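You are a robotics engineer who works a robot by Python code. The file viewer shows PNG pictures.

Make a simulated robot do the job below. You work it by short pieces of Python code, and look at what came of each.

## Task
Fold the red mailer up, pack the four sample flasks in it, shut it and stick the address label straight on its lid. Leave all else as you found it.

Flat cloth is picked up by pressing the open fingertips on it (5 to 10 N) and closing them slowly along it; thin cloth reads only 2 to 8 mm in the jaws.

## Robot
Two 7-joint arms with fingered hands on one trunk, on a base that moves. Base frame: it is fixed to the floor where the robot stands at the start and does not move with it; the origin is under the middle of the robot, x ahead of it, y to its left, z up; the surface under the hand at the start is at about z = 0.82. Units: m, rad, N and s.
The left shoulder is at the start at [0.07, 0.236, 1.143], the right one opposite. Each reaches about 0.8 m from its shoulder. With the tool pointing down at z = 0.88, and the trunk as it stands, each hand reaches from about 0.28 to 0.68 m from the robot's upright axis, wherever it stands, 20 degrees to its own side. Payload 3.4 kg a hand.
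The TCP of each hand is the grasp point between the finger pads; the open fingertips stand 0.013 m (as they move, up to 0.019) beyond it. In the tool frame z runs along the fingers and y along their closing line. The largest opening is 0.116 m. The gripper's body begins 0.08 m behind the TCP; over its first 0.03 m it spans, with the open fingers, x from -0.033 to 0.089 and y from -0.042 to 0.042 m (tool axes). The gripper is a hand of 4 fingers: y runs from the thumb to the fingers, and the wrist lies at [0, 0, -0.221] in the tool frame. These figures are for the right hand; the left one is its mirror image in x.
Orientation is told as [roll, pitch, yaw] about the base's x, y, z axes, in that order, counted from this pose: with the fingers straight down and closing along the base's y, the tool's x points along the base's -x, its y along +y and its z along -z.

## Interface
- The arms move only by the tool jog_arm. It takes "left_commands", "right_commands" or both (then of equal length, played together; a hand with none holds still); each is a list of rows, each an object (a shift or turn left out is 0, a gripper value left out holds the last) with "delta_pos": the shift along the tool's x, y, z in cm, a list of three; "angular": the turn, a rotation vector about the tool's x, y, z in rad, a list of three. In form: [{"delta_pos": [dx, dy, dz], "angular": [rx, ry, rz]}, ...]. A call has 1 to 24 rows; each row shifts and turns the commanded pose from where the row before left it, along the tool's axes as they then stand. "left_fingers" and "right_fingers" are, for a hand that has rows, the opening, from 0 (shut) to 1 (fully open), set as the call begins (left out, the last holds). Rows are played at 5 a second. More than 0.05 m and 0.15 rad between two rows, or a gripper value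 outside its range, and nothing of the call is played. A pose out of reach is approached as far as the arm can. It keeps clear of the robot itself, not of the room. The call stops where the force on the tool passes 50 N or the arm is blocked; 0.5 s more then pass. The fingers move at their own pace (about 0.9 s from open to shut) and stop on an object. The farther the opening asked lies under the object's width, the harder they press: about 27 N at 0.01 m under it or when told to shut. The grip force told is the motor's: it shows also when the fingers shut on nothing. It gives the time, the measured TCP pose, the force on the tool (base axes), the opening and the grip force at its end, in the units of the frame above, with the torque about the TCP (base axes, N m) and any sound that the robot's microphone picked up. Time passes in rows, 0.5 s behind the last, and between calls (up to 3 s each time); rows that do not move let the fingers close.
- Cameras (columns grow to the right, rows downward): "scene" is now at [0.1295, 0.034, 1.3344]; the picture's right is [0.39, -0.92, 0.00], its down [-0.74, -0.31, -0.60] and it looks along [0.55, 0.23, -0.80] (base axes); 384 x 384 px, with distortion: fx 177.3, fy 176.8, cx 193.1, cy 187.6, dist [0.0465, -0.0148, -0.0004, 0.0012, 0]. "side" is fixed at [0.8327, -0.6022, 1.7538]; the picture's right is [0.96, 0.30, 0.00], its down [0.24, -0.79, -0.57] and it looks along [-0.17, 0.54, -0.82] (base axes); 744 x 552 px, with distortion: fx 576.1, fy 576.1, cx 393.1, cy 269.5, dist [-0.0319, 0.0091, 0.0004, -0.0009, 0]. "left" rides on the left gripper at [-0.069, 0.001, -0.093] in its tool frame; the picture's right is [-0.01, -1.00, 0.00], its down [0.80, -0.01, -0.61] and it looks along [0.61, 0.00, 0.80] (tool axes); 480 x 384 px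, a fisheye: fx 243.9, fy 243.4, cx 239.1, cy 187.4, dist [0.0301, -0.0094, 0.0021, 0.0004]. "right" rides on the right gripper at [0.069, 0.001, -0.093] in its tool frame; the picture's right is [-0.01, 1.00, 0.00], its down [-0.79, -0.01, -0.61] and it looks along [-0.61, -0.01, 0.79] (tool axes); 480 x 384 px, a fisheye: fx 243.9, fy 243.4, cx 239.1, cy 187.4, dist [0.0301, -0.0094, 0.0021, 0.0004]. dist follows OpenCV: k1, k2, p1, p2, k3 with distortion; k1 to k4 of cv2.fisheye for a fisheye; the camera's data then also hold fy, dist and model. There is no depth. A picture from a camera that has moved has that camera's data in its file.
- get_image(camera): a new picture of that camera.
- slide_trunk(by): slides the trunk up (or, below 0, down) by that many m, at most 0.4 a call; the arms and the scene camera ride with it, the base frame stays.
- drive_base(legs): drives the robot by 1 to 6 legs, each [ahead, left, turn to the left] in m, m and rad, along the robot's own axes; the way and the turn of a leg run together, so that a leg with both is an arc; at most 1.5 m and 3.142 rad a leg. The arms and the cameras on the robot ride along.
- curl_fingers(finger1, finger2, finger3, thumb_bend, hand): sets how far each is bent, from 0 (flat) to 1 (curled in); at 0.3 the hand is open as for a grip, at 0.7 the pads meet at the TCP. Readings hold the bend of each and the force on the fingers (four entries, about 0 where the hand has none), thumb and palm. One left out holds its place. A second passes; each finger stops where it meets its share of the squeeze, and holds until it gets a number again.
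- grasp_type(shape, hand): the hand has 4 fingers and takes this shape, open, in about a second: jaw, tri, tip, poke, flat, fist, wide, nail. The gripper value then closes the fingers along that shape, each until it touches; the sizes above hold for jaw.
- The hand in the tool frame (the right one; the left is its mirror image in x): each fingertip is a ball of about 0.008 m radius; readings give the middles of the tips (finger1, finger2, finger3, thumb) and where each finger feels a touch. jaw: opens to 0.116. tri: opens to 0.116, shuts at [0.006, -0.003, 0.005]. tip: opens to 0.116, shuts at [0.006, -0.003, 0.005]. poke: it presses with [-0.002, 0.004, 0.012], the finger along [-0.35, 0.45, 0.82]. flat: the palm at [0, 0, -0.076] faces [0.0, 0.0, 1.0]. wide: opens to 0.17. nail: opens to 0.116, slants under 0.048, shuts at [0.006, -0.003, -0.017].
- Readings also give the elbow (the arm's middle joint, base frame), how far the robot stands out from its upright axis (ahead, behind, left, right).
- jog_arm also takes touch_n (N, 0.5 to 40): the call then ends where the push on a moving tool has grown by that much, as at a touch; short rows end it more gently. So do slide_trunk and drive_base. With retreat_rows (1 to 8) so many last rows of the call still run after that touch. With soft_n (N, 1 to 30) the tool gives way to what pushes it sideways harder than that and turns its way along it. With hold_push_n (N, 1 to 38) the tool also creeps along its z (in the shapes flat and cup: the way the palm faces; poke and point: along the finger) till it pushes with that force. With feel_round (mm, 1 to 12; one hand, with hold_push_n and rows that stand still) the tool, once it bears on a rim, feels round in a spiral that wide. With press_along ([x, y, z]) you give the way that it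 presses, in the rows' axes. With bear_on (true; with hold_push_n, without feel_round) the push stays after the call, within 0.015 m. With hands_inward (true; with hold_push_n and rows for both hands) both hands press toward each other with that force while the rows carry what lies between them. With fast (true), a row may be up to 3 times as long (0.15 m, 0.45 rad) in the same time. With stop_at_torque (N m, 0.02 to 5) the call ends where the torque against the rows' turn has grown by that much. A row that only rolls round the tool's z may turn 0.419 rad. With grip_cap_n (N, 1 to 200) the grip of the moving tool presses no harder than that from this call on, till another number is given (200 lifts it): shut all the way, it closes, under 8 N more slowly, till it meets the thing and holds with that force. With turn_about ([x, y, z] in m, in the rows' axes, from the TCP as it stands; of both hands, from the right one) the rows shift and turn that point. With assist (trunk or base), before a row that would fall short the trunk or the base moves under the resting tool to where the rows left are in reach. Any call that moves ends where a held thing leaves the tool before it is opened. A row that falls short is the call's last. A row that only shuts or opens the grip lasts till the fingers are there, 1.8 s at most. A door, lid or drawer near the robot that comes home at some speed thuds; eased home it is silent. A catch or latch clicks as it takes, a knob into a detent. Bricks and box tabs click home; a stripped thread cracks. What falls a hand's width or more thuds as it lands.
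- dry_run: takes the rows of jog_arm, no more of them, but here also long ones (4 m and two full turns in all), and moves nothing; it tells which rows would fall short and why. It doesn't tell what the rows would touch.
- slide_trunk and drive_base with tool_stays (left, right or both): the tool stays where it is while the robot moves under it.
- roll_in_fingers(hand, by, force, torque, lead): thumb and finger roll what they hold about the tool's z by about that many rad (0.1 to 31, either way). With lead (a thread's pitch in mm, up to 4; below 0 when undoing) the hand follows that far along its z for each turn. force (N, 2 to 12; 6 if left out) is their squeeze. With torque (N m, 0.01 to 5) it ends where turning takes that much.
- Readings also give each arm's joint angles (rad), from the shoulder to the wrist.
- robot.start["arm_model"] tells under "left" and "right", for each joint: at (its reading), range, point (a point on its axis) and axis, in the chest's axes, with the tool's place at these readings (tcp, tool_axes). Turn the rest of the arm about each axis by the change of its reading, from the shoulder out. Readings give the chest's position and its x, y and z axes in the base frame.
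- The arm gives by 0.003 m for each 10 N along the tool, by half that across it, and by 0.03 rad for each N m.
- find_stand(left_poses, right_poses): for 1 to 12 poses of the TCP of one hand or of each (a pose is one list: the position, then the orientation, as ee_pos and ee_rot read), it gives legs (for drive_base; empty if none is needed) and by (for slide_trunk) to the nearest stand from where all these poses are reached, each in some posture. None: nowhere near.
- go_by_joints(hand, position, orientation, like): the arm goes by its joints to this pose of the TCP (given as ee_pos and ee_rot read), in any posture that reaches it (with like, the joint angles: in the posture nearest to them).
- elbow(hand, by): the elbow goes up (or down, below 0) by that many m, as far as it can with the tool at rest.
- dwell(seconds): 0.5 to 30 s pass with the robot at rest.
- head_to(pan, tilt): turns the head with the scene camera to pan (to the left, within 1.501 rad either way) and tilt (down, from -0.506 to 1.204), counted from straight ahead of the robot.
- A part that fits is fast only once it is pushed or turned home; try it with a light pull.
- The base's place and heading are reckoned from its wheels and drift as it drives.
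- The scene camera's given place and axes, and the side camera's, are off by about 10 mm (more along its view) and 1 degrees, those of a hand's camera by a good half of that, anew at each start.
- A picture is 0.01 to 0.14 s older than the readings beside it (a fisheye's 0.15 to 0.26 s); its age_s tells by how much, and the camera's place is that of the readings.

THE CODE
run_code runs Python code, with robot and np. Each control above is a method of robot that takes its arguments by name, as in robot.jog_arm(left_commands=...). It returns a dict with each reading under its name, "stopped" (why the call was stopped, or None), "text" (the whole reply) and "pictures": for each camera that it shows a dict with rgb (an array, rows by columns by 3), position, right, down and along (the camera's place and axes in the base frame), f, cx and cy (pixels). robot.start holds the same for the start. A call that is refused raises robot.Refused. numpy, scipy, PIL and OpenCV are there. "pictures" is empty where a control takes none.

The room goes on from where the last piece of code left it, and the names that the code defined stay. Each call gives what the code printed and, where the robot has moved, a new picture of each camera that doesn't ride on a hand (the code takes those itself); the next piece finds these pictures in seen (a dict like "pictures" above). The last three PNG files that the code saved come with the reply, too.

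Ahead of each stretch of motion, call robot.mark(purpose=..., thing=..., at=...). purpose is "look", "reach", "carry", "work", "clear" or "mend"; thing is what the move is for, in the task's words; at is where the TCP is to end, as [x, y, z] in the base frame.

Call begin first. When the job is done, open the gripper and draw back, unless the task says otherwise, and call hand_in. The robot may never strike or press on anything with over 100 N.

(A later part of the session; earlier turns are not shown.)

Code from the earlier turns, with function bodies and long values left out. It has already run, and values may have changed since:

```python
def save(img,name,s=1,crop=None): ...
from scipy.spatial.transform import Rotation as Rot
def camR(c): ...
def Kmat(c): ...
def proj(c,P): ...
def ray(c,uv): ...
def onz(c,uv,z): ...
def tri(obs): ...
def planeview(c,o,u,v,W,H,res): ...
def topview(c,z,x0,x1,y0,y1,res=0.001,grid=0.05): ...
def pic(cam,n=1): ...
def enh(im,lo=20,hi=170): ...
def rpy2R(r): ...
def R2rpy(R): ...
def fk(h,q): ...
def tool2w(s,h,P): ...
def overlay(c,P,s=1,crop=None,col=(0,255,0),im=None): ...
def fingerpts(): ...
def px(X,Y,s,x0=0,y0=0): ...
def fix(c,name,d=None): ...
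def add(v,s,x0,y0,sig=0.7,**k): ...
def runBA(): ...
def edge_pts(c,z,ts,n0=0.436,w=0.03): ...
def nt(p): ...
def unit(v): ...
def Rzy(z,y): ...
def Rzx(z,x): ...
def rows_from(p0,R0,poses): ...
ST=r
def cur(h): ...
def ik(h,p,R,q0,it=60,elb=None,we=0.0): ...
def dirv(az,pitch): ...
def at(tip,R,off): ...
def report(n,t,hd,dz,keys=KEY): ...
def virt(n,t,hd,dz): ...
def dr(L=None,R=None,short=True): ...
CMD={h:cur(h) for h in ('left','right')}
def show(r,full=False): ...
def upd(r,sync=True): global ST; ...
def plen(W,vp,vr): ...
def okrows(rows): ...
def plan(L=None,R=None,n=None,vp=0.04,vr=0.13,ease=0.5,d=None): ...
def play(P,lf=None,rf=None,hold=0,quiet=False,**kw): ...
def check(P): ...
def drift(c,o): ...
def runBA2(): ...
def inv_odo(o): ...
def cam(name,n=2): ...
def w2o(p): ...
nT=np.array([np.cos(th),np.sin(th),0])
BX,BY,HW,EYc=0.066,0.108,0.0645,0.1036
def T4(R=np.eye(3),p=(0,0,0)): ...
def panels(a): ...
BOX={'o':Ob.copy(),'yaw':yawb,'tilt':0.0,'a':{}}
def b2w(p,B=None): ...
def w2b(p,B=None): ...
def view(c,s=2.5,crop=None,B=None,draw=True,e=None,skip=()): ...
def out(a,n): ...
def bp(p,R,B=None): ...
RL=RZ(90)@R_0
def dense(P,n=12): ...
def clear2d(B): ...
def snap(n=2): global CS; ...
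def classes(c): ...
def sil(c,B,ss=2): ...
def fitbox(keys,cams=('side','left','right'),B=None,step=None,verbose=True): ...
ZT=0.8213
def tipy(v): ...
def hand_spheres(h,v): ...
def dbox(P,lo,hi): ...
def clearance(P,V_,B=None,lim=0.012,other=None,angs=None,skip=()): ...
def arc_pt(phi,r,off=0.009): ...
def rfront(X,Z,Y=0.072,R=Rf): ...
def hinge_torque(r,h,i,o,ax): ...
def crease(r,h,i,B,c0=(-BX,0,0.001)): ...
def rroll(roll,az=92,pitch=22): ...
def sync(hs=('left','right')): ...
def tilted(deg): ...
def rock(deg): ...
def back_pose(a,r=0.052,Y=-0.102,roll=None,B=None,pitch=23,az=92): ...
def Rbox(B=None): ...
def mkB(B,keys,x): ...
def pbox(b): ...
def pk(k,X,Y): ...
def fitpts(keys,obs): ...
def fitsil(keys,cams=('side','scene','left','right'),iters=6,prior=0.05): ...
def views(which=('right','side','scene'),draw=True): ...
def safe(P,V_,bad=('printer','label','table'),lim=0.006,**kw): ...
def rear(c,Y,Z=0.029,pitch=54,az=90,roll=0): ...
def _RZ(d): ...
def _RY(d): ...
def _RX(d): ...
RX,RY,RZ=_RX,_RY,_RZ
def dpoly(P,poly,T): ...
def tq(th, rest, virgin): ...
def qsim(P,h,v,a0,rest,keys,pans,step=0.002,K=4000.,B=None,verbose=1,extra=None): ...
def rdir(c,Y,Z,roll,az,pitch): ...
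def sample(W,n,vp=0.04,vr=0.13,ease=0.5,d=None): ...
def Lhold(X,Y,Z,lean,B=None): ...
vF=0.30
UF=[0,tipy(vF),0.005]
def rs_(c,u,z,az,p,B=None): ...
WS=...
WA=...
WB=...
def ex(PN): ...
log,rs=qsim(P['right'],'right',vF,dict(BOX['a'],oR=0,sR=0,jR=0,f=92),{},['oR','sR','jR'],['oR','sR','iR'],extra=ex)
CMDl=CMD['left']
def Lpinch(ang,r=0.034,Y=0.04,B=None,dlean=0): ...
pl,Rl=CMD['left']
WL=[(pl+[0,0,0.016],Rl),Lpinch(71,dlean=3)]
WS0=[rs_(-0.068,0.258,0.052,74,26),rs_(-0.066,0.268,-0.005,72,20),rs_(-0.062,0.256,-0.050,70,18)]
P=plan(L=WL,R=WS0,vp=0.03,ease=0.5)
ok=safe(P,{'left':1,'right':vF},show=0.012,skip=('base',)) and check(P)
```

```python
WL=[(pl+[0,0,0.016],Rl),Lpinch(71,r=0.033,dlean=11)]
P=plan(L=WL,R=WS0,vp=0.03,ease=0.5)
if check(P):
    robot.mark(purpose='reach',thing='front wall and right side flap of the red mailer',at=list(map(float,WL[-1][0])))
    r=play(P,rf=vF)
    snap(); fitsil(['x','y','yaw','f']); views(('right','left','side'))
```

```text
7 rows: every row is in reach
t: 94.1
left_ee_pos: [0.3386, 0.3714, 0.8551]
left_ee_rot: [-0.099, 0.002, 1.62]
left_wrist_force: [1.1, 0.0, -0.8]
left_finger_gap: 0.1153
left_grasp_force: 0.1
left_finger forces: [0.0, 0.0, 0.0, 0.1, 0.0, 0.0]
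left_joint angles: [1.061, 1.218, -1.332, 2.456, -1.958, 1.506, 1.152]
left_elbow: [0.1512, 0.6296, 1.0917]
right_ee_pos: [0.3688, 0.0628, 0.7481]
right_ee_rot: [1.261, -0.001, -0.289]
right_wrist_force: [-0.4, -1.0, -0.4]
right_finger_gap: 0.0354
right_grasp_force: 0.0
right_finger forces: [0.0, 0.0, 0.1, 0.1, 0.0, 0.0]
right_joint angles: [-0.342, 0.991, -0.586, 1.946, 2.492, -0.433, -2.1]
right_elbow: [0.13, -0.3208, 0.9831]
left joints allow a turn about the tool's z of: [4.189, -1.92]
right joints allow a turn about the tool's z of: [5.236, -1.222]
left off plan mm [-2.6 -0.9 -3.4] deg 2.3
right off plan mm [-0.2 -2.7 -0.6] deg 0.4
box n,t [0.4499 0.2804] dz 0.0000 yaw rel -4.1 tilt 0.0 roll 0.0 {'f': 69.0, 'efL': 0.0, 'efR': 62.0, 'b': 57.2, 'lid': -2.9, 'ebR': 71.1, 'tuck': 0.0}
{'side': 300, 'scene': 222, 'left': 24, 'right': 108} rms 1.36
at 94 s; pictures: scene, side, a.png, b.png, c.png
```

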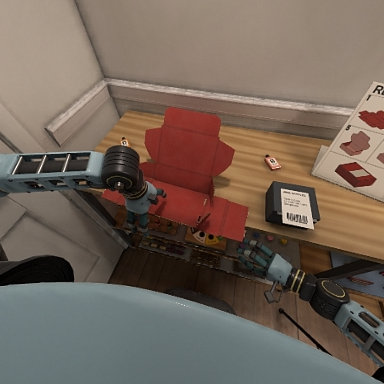

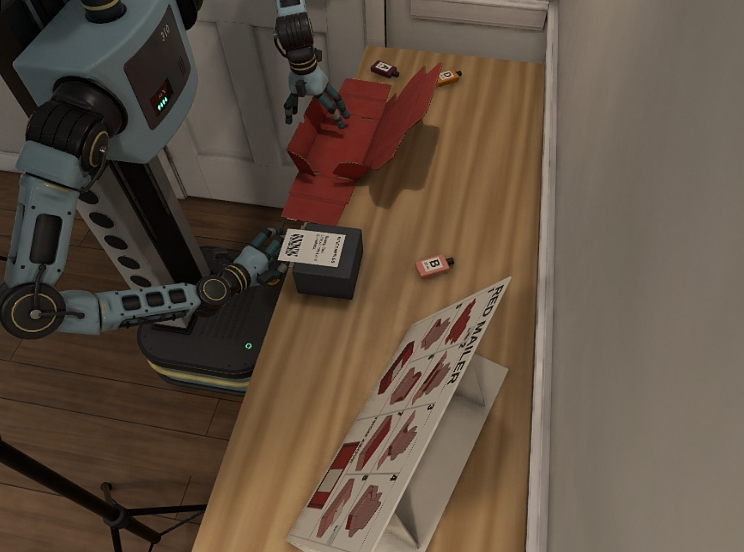

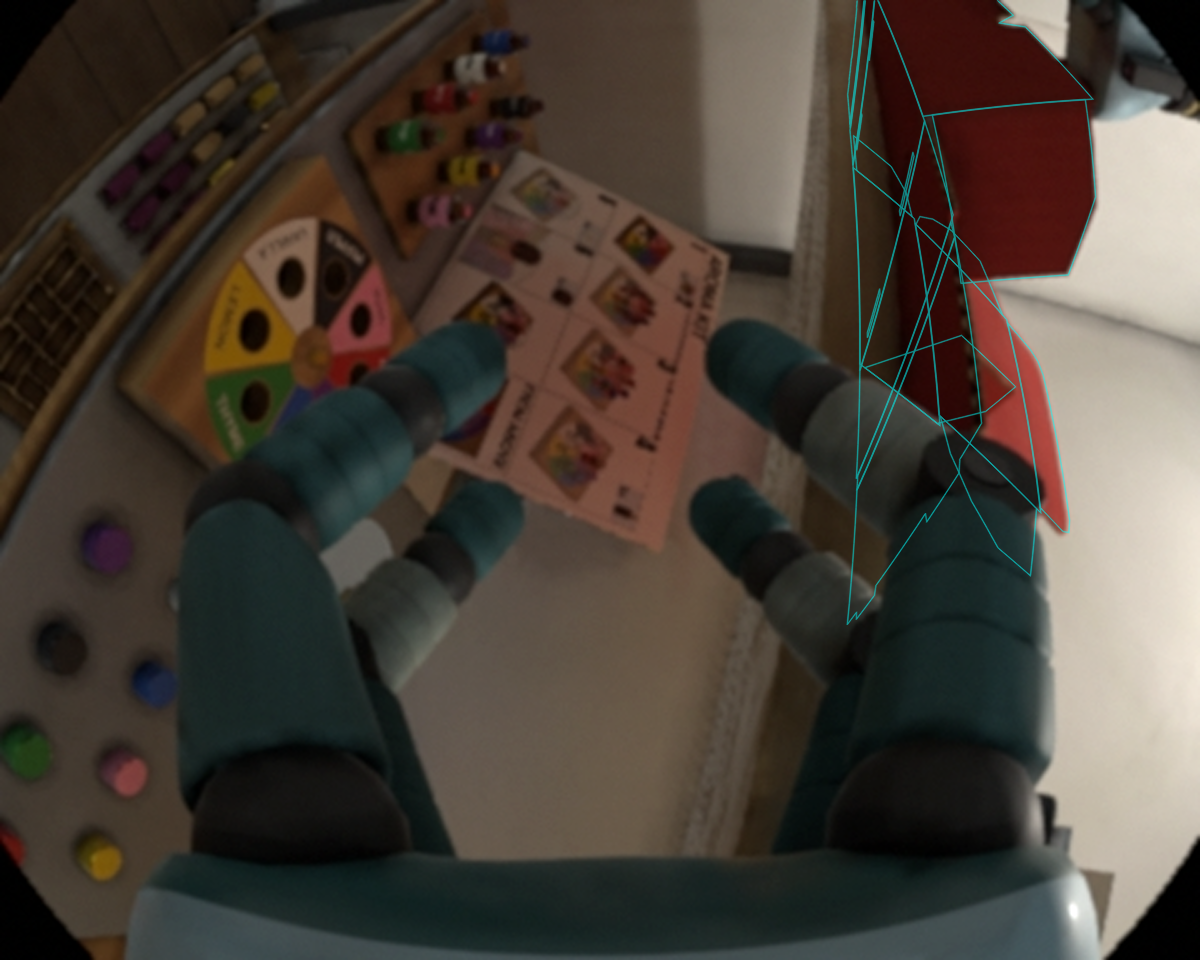

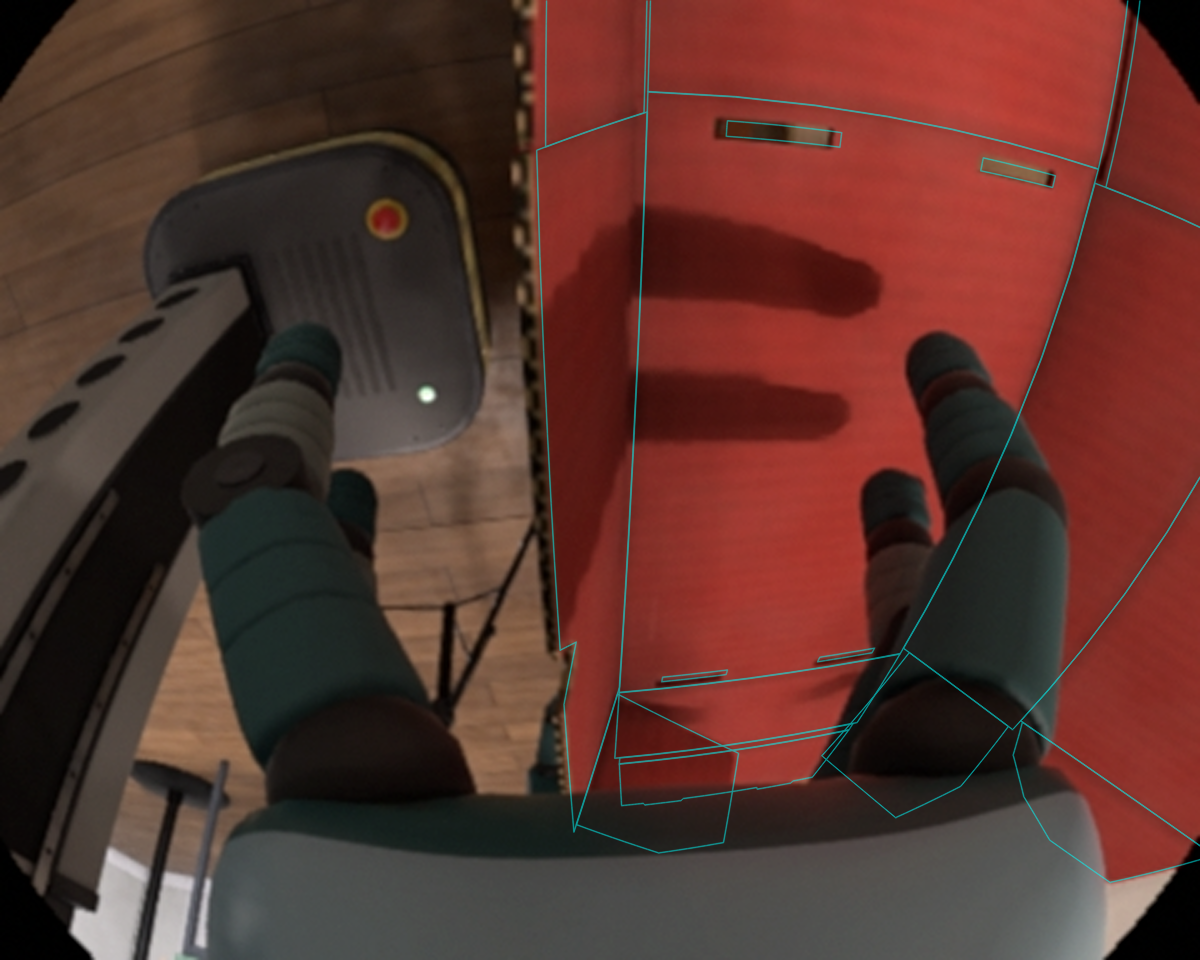

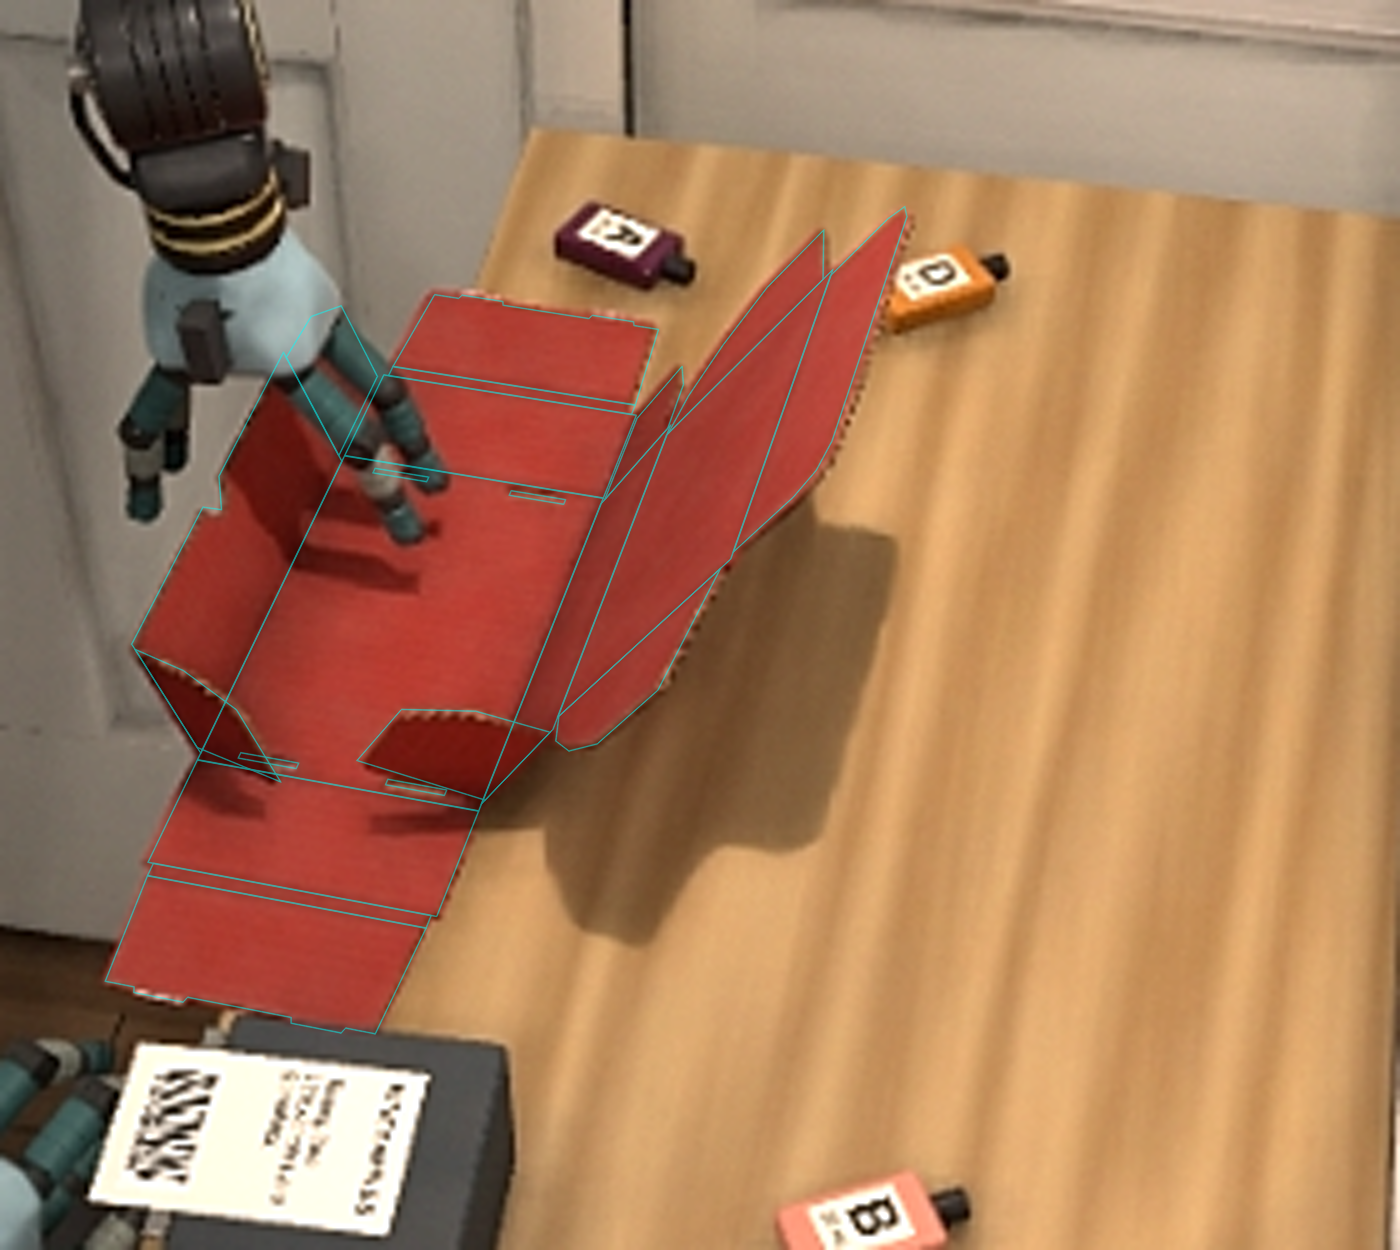

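```python
sync()
robot.mark(purpose='reach',thing='front wall of the red mailer',at=list(map(float,CMD['left'][0])))
r=upd(robot.jog_arm(left_commands=[{'delta_pos':[0,0,0]}],left_fingers=0.0)); show(r)
snap(); BOX['a']['f']=78; BOX['o']=BOX['o']+0.003*np.r_[nT[:2],0]; fitsil(['x','y','yaw','f','tilt','z']); views(('right','left','side'))
print('left tips in box',[w2b(tool2w(ST,'left',np.array(t))).round(4) for t in ST['left_fingertips']]); print(ST['left_fingertips'])
print('left z axis in box',(Rbox().T@cur('left')[1]).round(3))
```

```text
t: 99.0
left_ee_pos: [0.3387, 0.3714, 0.8549]
left_ee_rot: [-0.099, 0.002, 1.62]
left_wrist_force: [0.8, -0.4, -0.3]
left_mean force: [-0.08, 0.03, 0.07]
left_finger_gap: 0.0001
left_grasp_force: 27.3
left_finger forces: [13.6, 12.4, 11.0, 0.1, 15.3, 0.1]
left_touch: [[-0.0191, 0.0037, 0.0028], [0.0198, 0.0024, 0.0024], [0.0182, 0.0002, 0.005], [-0.0181, 0.0004, 0.0055]]
left_joint angles: [1.061, 1.216, -1.333, 2.456, -1.96, 1.508, 1.152]
left_elbow: [0.1559, 0.6264, 1.0893]
right_ee_pos: [0.3688, 0.0628, 0.7483]
right_ee_rot: [1.26, -0.001, -0.29]
right_wrist_force: [0.4, 0.4, 0.2]
right_mean force: [0.03, -0.1, -0.12]
right_finger_gap: 0.0354
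right_grasp_force: 0.0
right_finger forces: [0.0, 0.0, 0.0, 0.0, 0.0, 0.1]
right_joint angles: [-0.34, 0.993, -0.588, 1.948, 2.492, -0.429, -2.098]
right_elbow: [0.13, -0.3208, 0.983]
left joints allow a turn about the tool's z of: [4.189, -1.92]
box n,t [0.4523 0.28  ] dz 0.0019 yaw rel -3.5 tilt -1.3 roll 0.0 {'f': 70.1, 'efL': 0.0, 'efR': 62.0, 'b': 57.2, 'lid': -2.9, 'ebR': 71.1, 'tuck': 0.0}
{'side': 291, 'scene': 230, 'left': 25, 'right': 115} rms 1.30
left tips in box [array([-0.083 ,  0.0625,  0.0252]), array([-0.0845,  0.0243,  0.0254]), array([-0.0701,  0.0248,  0.0277]), array([-0.0692,  0.0611,  0.0253])]
[[-0.019, 0.0089, 0.0037], [0.0192, 0.01, 0.0034], [0.0185, -0.0046, 0.0029], [-0.0178, -0.0048, 0.0053]]
left z axis in box [[-0.01  -0.993  0.121]
 [-1.     0.01  -0.003]
 [ 0.002 -0.121 -0.993]]
at 99 s; pictures: scene, side, a.png, b.png, c.png
```

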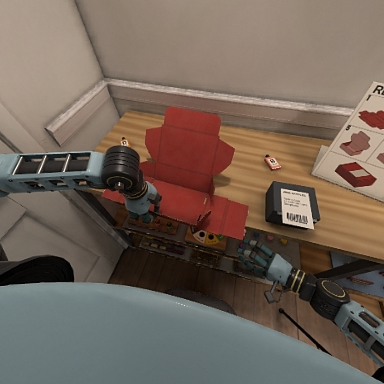

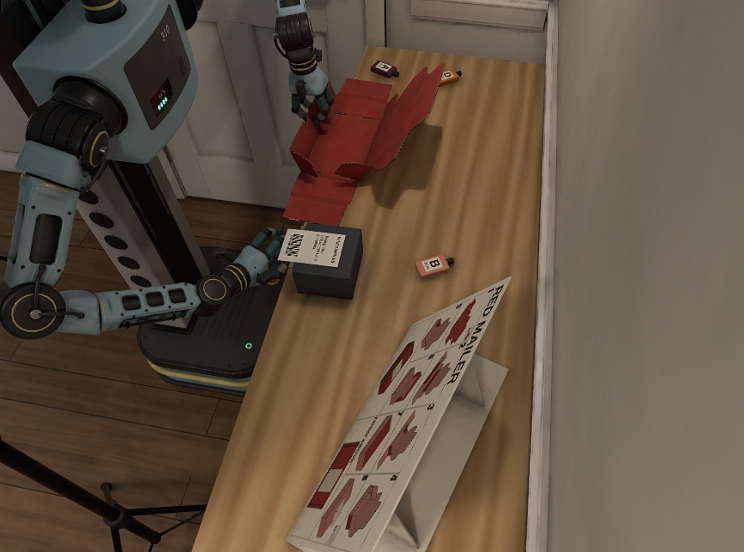

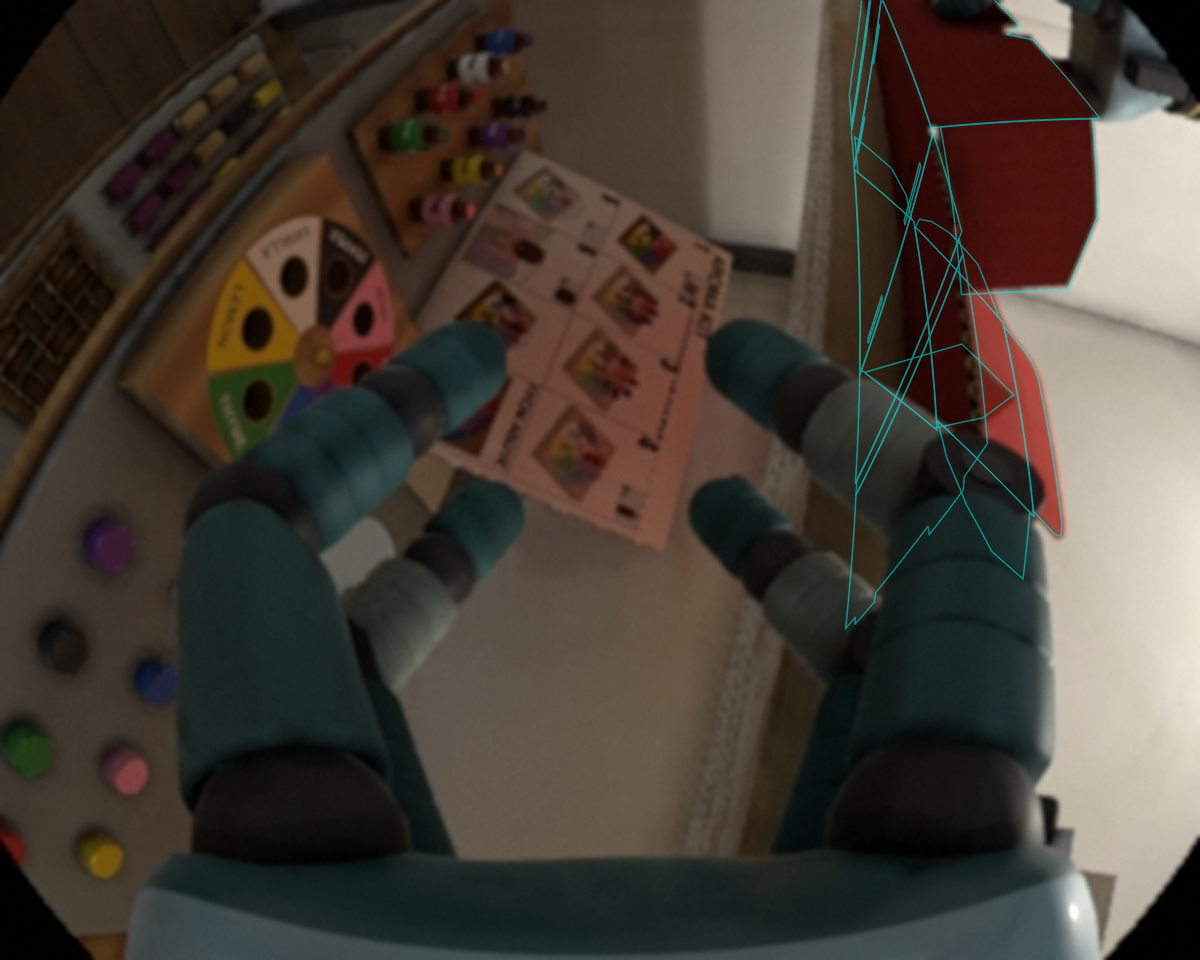

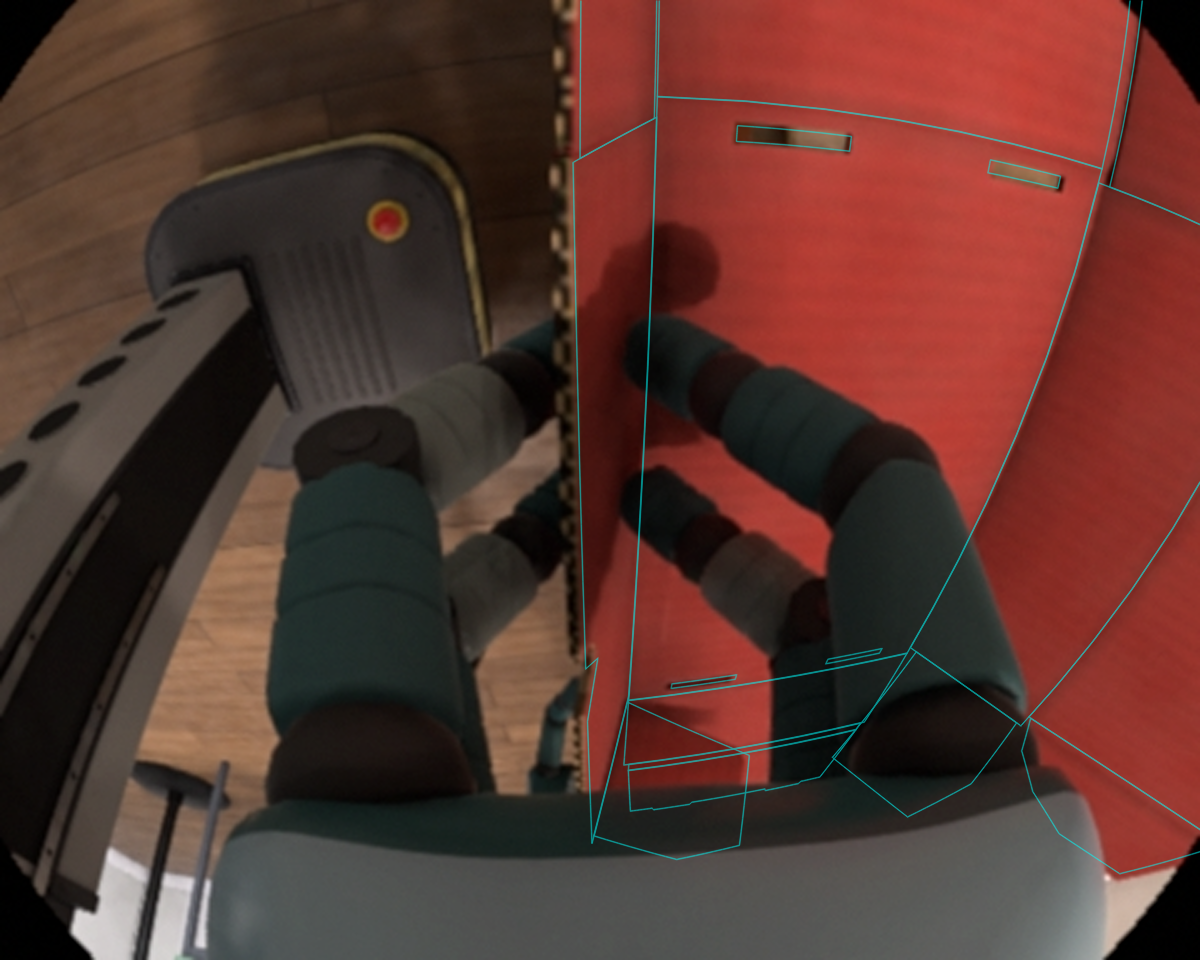

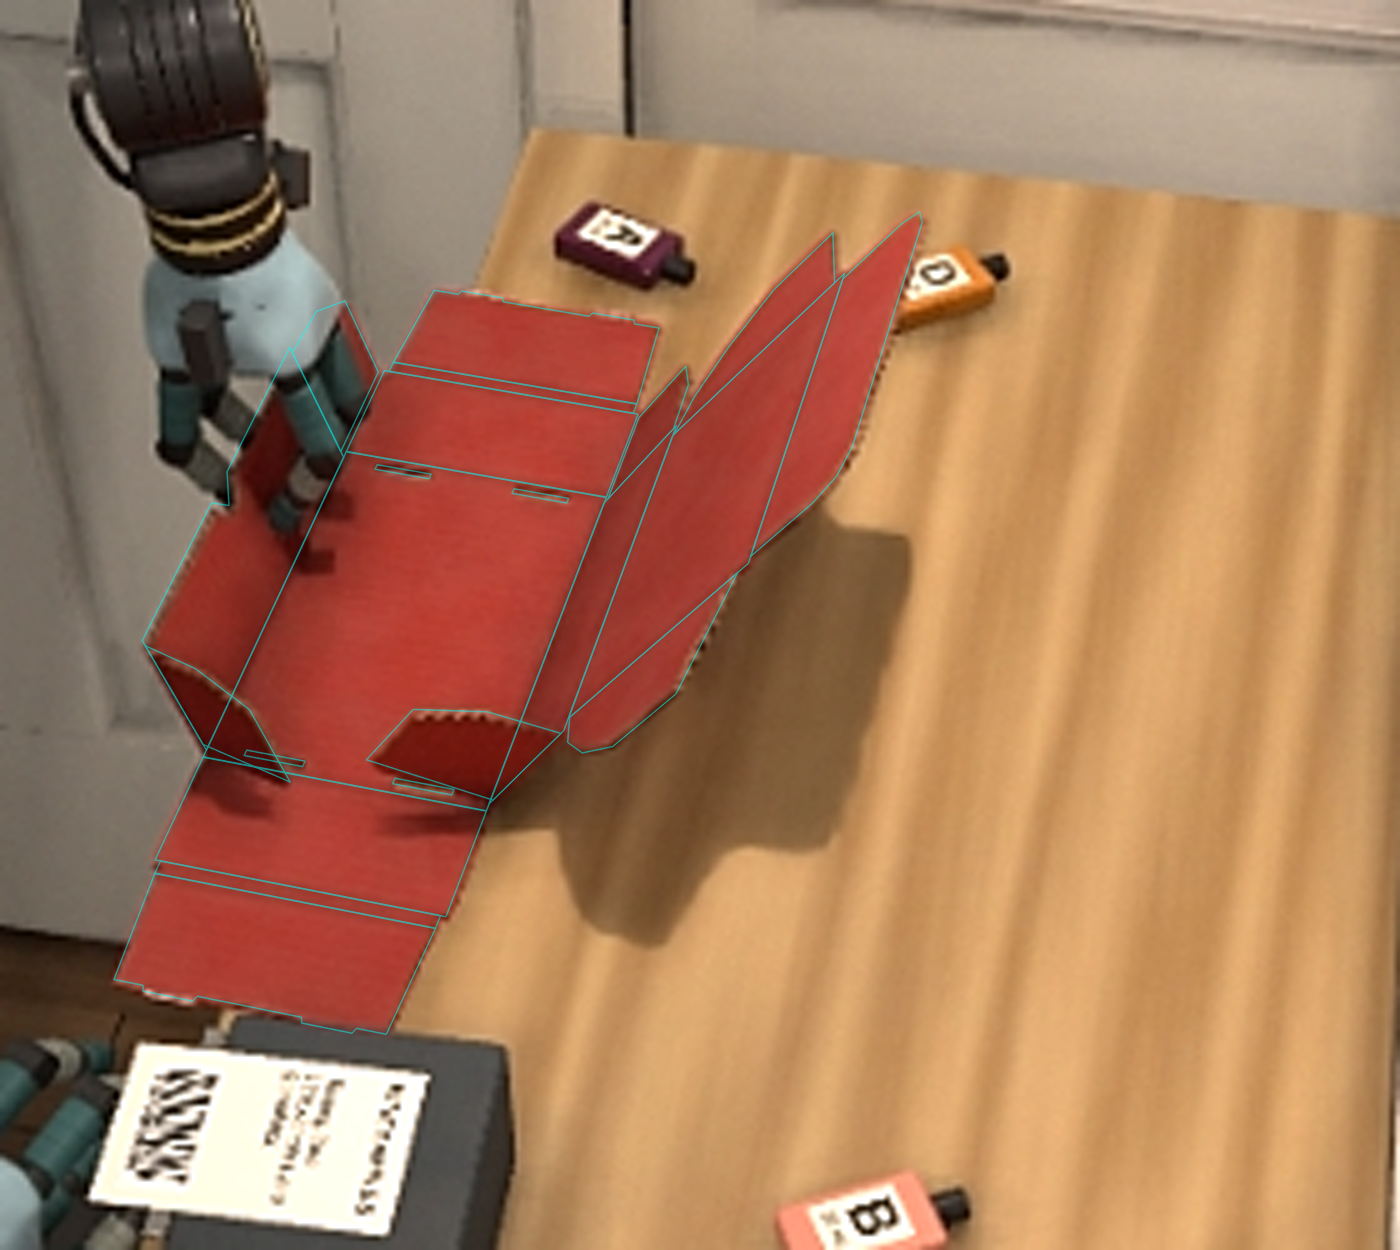

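```python
sync()
B0=mkB(BOX,[],[]); pl,Rl=CMD['left']
cr=b2w([-BX,0.043,0.001]); ax=Rbox()[:,1]
B1=mkB(BOX,[],[]); B1['tilt']=0; B1['o']=np.r_[BOX['o'][:2]+0.003*np.asarray(nT)[:2],ZT]
cr1=b2w([-BX,0.043,0.001],B1); print(cr1-cr)
def lrot(deg,u):
    Q=Rot.from_rotvec(ax*np.radians(deg)).as_matrix(); return (cr+(cr1-cr)*u+Q@(pl-cr),Q@Rl)
WL=[lrot(24*u,u) for u in (0.33,0.66,1)]
WR=[rs_(-0.056,0.225,-0.052,70,18,B1),rs_(-0.051,0.200,-0.052,70,18,B1)]
P=plan(L=WL,R=WR,vp=0.02,vr=0.09,ease=0.5)
ok=safe(P,{'left':0,'right':vF},B=B1,show=0.012,skip=('base','f')) and check(P)
if ok:
    robot.mark(purpose='work',thing='front wall of the red mailer, held upright',at=list(map(float,WL[-1][0])))
    r=play(P)
    BOX.update(B1); snap(); BOX['a']['f']=88; fitsil(['x','y','yaw','f','tilt','z']); views(('right','left','side'))
```

```text
[ 0.00293906  0.00035914 -0.0034266 ]
{'hands': (0.215, 4, 'f-otip', 'f+ctip'), 'r iR:f+omid': (0.0051, 3), 'r iR:f+oprox': (0.0061, 4)}
5 rows: every row is in reach
t: 100.6
left_ee_pos: [0.3544, 0.3731, 0.855]
left_ee_rot: [0.318, 0.008, 1.621]
left_wrist_force: [-1.1, -0.5, 2.4]
left_finger_gap: 0.0001
left_grasp_force: 26.3
left_finger forces: [27.5, 25.8, 24.5, 0.1, 28.2, 0.0]
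left_touch: [[-0.0191, 0.0039, 0.0026], [0.0185, 0.0044, 0.0025], [0.019, 0.0002, 0.0033], [-0.0183, 0.0007, 0.0051]]
left_joint angles: [1.117, 0.969, -1.311, 2.025, -1.585, 1.749, 0.972]
left_elbow: [0.2118, 0.5999, 1.073]
right_ee_pos: [0.3742, 0.1198, 0.7448]
right_ee_rot: [1.261, -0.001, -0.289]
right_wrist_force: [0.3, -0.3, -0.3]
right_finger_gap: 0.0354
right_grasp_force: 0.1
right_finger forces: [0.1, 0.0, 0.1, 0.0, 0.0, 0.0]
right_joint angles: [-0.136, 0.895, -0.805, 1.929, 2.328, -0.295, -1.939]
right_elbow: [0.1514, -0.3006, 0.9565]
left joints allow a turn about the tool's z of: [3.84, -1.92]
right joints allow a turn about the tool's z of: [5.236, -1.396]
left off plan mm [0.2 0.6 2.7] deg 0.2
right off plan mm [-1.3  1.7 -1.9] deg 0.3
box n,t [0.4558 0.2815] dz 0.0014 yaw rel -2.6 tilt -1.4 roll 0.0 {'f': 93.2, 'efL': 0.0, 'efR': 62.0, 'b': 57.2, 'lid': -2.9, 'ebR': 71.1, 'tuck': 0.0}
{'side': 214, 'scene': 220, 'left': 15, 'right': 77} rms 1.25
at 101 s; pictures: scene, side, a.png, b.png, c.png
```

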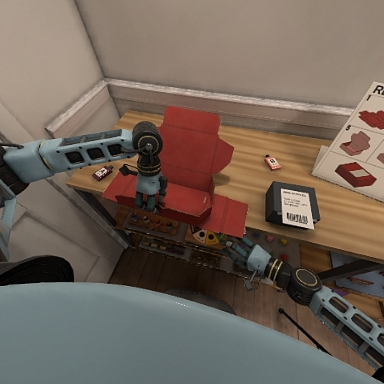

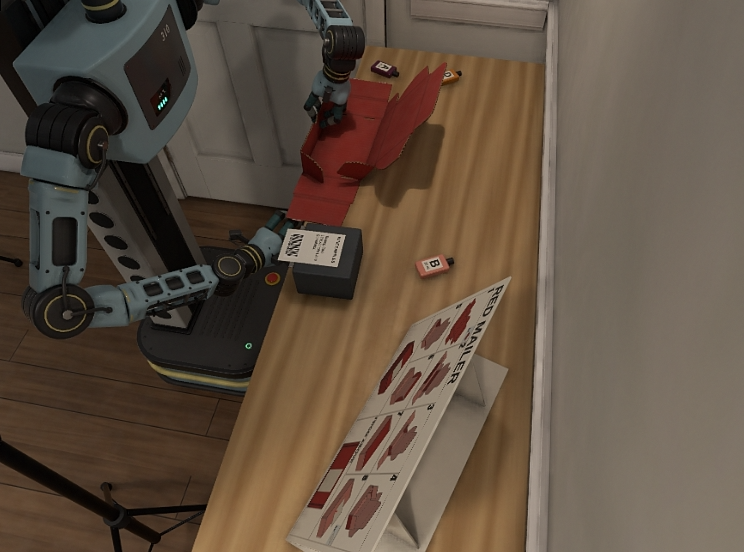

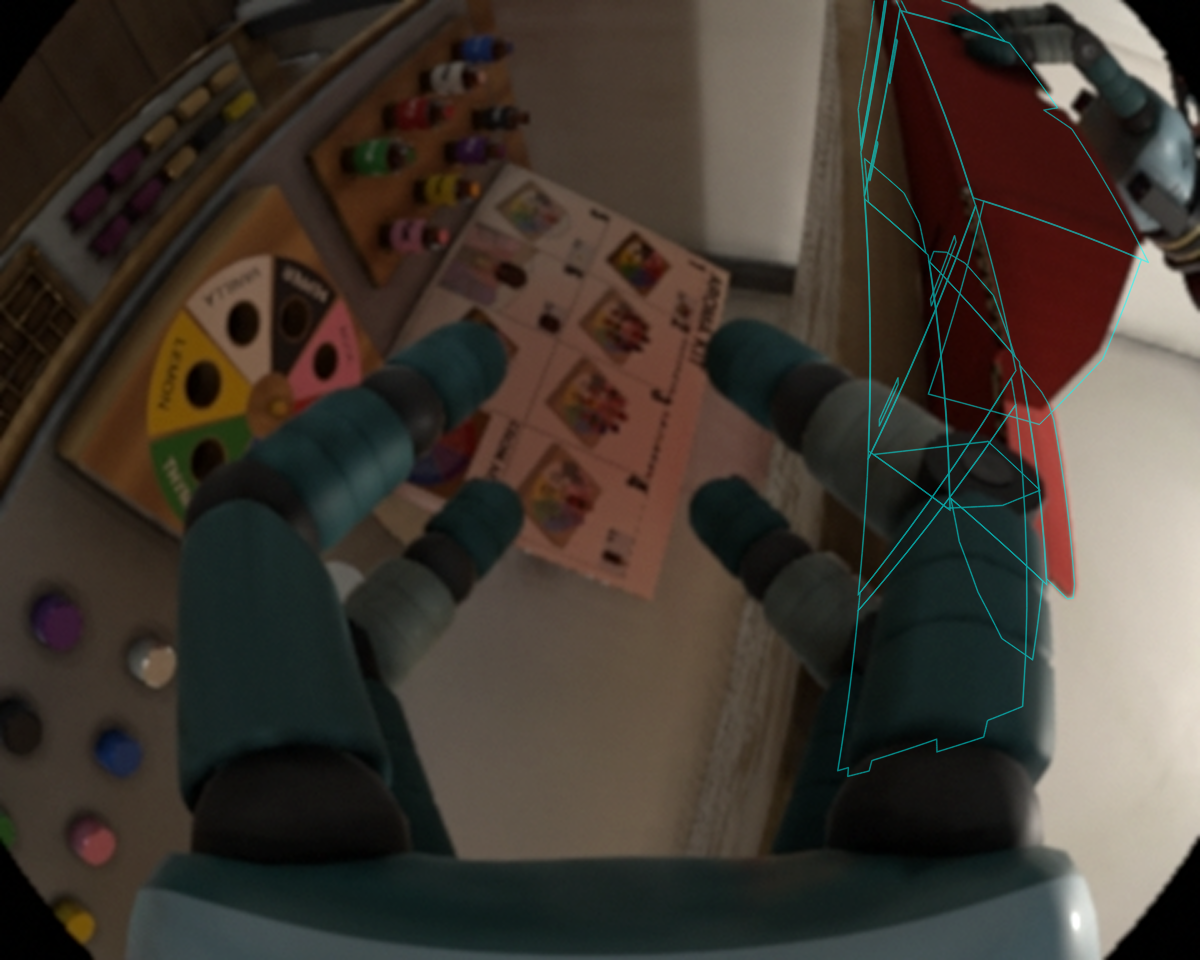

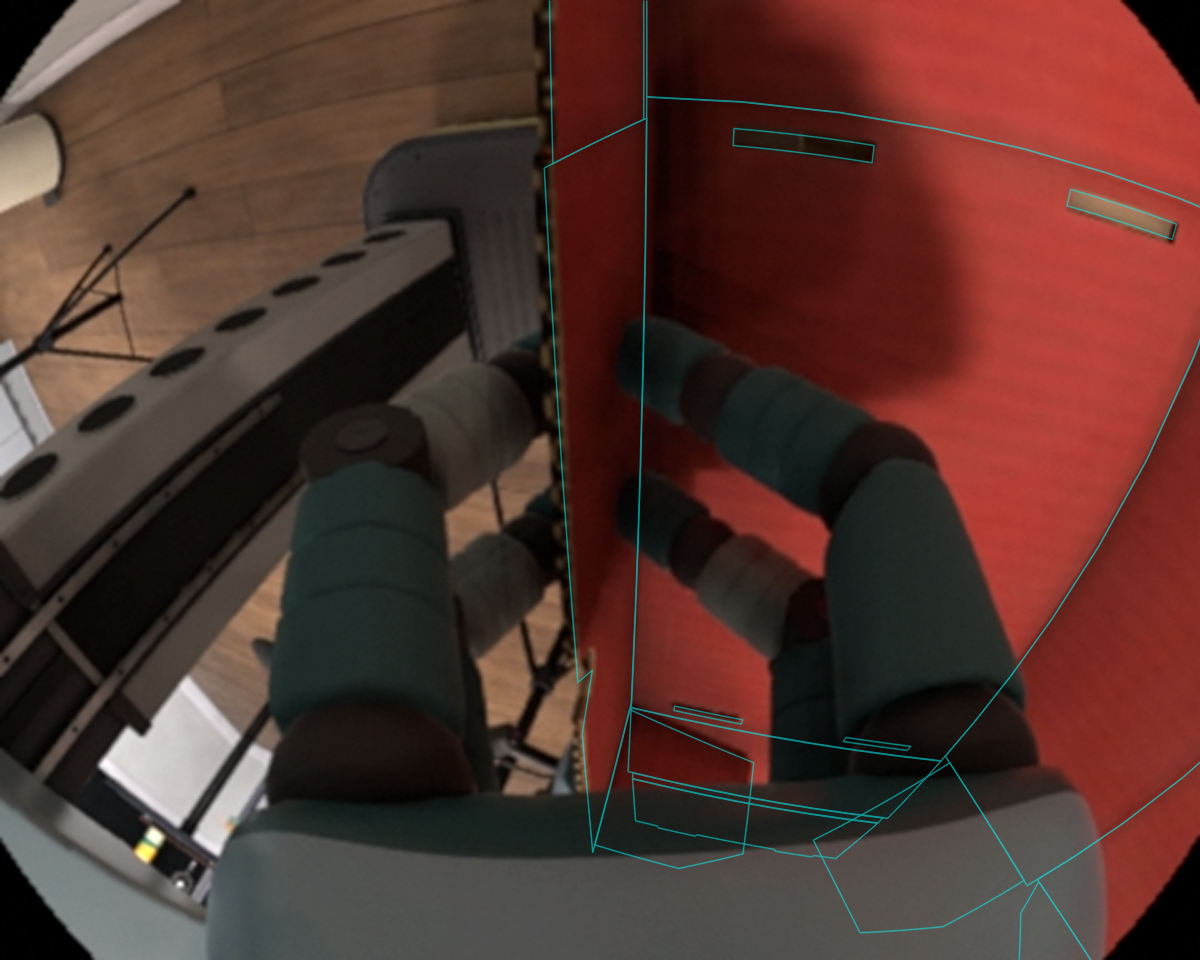

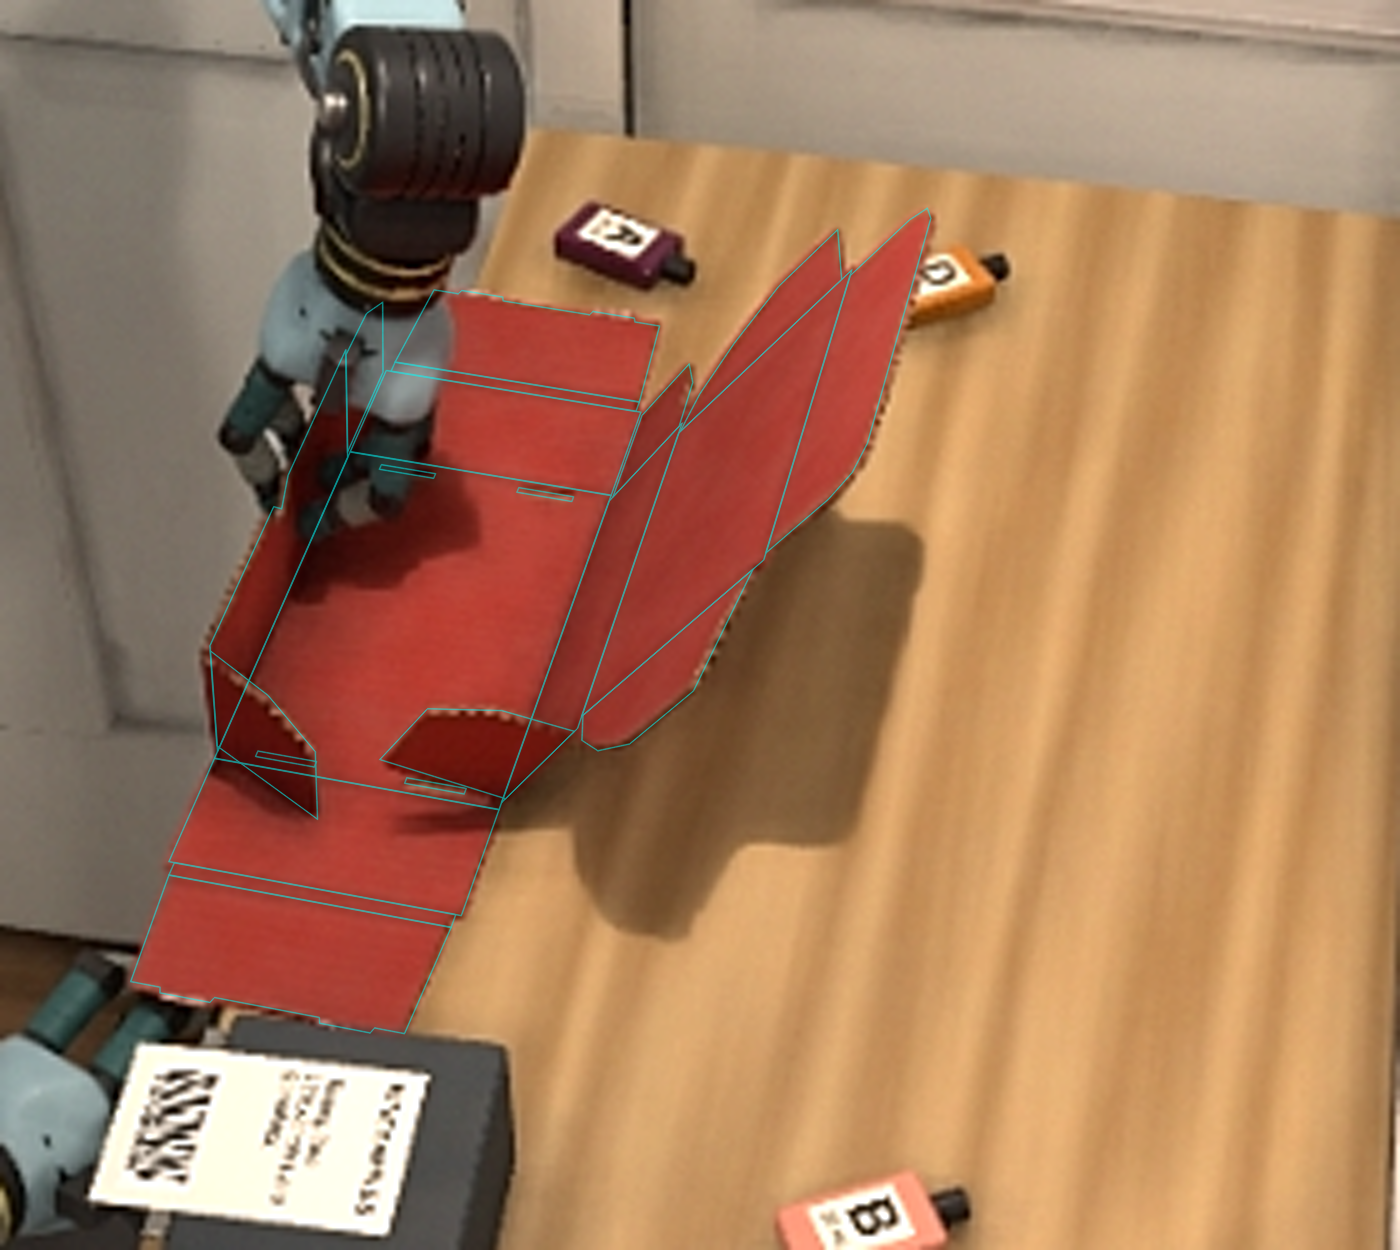

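```python
sync()
pl,Rl=CMD['left']; cr=b2w([-BX,0.043,0.001]); ax=Rbox()[:,1]
B1=mkB(BOX,[],[]); B1['tilt']=0; B1['o']=np.r_[BOX['o'][:2],ZT]; cr1=cr-[0,0,0.002]
WA=[rs_(-0.050,0.191,-0.005,70,18,B1),rs_(-0.049,0.172,0.038,72,19,B1),rs_(-0.038,0.154,0.082,76,24,B1),rs_(-0.016,0.117,0.111,84,33,B1)]
P=plan(R=WA,vp=0.022,ease=0.5); n=len(P['right'])
def ex(PN):
    o=PN['oR'][0]; i=PN['iR'][0]; s=PN['sR'][0]
    return np.r_[min(0,-o[1,1]-0.1046),np.minimum(0,i[:,2]-0.002)]
log,rs=qsim(P['right'],'right',vF,dict(BOX['a'],oR=0,sR=0,jR=0),{},['oR','sR','jR'],['oR','sR','iR'],extra=ex,B=B1)
dg=[np.interp(l['oR'],[0,12,40,80],[0,-10,-10,-1]) for l in log]; dg[0]=min(dg[0],-4); dg[1]=min(dg[1],-9); print(np.round(dg,1))
P['left']=[lrot(d,min(1,(i+1)/3)) for i,d in enumerate(dg)]
for l in log: l.update(efR=90,ebR=90)
ok=safe(P,{'left':0,'right':vF},B=B1,angs=log,show=0.012,lim=0.004,skip=('base','f','oR','sR','iR')) and check(P) and okrows(rows_from(*CMD['left'],P['left']))
print(ok)
if ok:
    robot.mark(purpose='work',thing='right side wall of the red mailer',at=list(map(float,WA[-1][0])))
    r=play(P)
    BOX.update(B1); snap(); BOX['a'].update(oR=90,sR=5,iR=10,efR=90,ebR=90,f=91); fitsil(['x','y','yaw','tilt','z','roll','oR','iR','b']); views()
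```

```text
0 {'oR': 1, 'sR': 2, 'jR': 2} {'iR:f+omid': 6.6}
1 {'oR': 9, 'sR': 4, 'jR': 4} {'iR:f+omid': 0.6}
2 {'oR': 17, 'sR': 8, 'jR': 7} {'iR:f+omid': 1.2}
3 {'oR': 31, 'sR': 9, 'jR': 7} {'sR:f+cmid': 0.2, 'iR:f+cmid': 0.7, 'iR:f+omid': 1.2}
4 {'oR': 51, 'sR': 2, 'jR': 1} {'sR:f+ctip': 0.3, 'iR:f+cmid': 0.8, 'iR:f+ctip': 0.5}
5 {'oR': 64, 'sR': 4, 'jR': 3} {'iR:f+ctip': 1.4}
6 {'oR': 73, 'sR': 5, 'jR': 4} {'iR:f+ctip': 1.2}
7 {'oR': 81, 'sR': 6, 'jR': 5} {'iR:f+ctip': 1.1}
8 {'oR': 87, 'sR': 6, 'jR': 5} {'iR:f+ctip': 1.1}
rest {'oR': 29}
[ -4.   -9.  -10.  -10.   -7.6  -4.6  -2.5  -1.   -1. ]
{'r table:f+omid': (0.0056, 1), 'r table:f+otip': (0.0031, 2), 'hands': (0.0981, 8, 'lug', 'f+ctip'), 'r table:f-omid': (0.0072, 4), 'r table:f-otip': (0.0056, 4)}
False
at 101 s; pictures: none, as the robot has not moved
```

```python
WA=[rs_(-0.056,0.191,-0.005,70,18,B1),rs_(-0.055,0.172,0.038,72,19,B1),rs_(-0.041,0.154,0.083,76,24,B1),rs_(-0.016,0.117,0.111,84,33,B1)]
P=plan(R=WA,vp=0.022,ease=0.5); n=len(P['right'])
log,rs=qsim(P['right'],'right',vF,dict(BOX['a'],oR=0,sR=0,jR=0),{},['oR','sR','jR'],['oR','sR','iR'],extra=ex,B=B1,verbose=3)
dg=[np.interp(l['oR'],[0,12,40,80],[0,-10,-10,-1]) for l in log]; dg[0]=min(dg[0],-4); dg[1]=min(dg[1],-8); print(np.round(dg,1))
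P['left']=[lrot(d,min(1,(i+1)/3)) for i,d in enumerate(dg)]
for l in log: l.update(efR=90,ebR=90)
ok=safe(P,{'left':0,'right':vF},B=B1,angs=log,show=0.012,lim=0.005,skip=('base','f','oR','sR','iR')) and check(P) and okrows(rows_from(*CMD['left'],P['left']))
print(ok)
if ok:
    robot.mark(purpose='work',thing='right side wall of the red mailer',at=list(map(float,WA[-1][0])))
    r=play(P)
    BOX.update(B1); snap(); BOX['a'].update(oR=88,sR=5,iR=10,efR=90,ebR=90,f=91); fitsil(['x','y','yaw','tilt','z','roll','oR','iR','b']); views()
```

```text
0 {'oR': 1, 'sR': 1, 'jR': 1} {'iR:f+omid': 5.4}
3 {'oR': 23, 'sR': 11, 'jR': 10} {'iR:f+omid': 1.7}
6 {'oR': 67, 'sR': 4, 'jR': 3} {'iR:f+ctip': 1.3}
9 {'oR': 87, 'sR': 6, 'jR': 5} {'iR:f+ctip': 1.1}
rest {'oR': 29}
[ -4.   -8.  -10.  -10.  -10.   -6.2  -3.9  -2.1  -1.   -1. ]
{'r table:f+omid': (0.0109, 1), 'hands': (0.0981, 9, 'lug', 'f+ctip'), 'r table:f+otip': (0.0089, 2)}
10 rows: every row is in reach
True
t: 103.2
left_ee_pos: [0.3577, 0.3724, 0.8541]
left_ee_rot: [0.289, 0.014, 1.642]
left_wrist_force: [4.5, 2.4, 6.2]
left_finger_gap: 0.0001
left_grasp_force: 26.9
left_finger forces: [31.1, 22.0, 41.2, 0.1, 18.2, 0.0]
left_touch: [[-0.0193, 0.0075, 0.0028], [0.0177, 0.0011, 0.0014], [0.0188, -0.0026, 0.0041], [-0.0184, 0.0037, 0.0043]]
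left_joint angles: [1.11, 0.99, -1.299, 2.047, -1.599, 1.728, 0.99]
left_elbow: [0.2043, 0.5979, 1.0738]
right_ee_pos: [0.4092, 0.1966, 0.9128]
right_ee_rot: [0.988, 0.001, -0.031]
right_wrist_force: [-4.7, -2.5, -1.8]
right_finger_gap: 0.0353
right_grasp_force: 0.1
right_finger forces: [6.0, 0.6, 0.1, 0.0, 0.0, 0.0]
right_touch: [[0.0124, 0.0245, 0.0108], [-0.0134, 0.0291, 0.0142], -, -]
right_joint angles: [1.941, 0.73, -2.349, 2.215, 2.827, -0.01, -1.356]
right_elbow: [0.3603, -0.2391, 1.2055]
left joints allow a turn about the tool's z of: [3.84, -1.92]
right joints allow a turn about the tool's z of: [4.363, -2.793]
right off plan mm [-1.6 -1.9 -0.9] deg 0.4
left off plan mm [ 3.7 -0.7  1.7] deg 1.5
box n,t [0.4684 0.2924] dz 0.0019 yaw rel 6.1 tilt 0.2 roll 0.1 {'f': 91.0, 'efL': 0.0, 'efR': 90.0, 'b': 52.9, 'lid': -2.9, 'ebR': 90.0, 'tuck': 0.0, 'oR': 89.8, 'sR': 5.0, 'iR': 3.9}
{'side': 209, 'scene': 173, 'left': 27, 'right': 127} rms 1.07
at 103 s; pictures: scene, side, a.png, b.png, c.png
```

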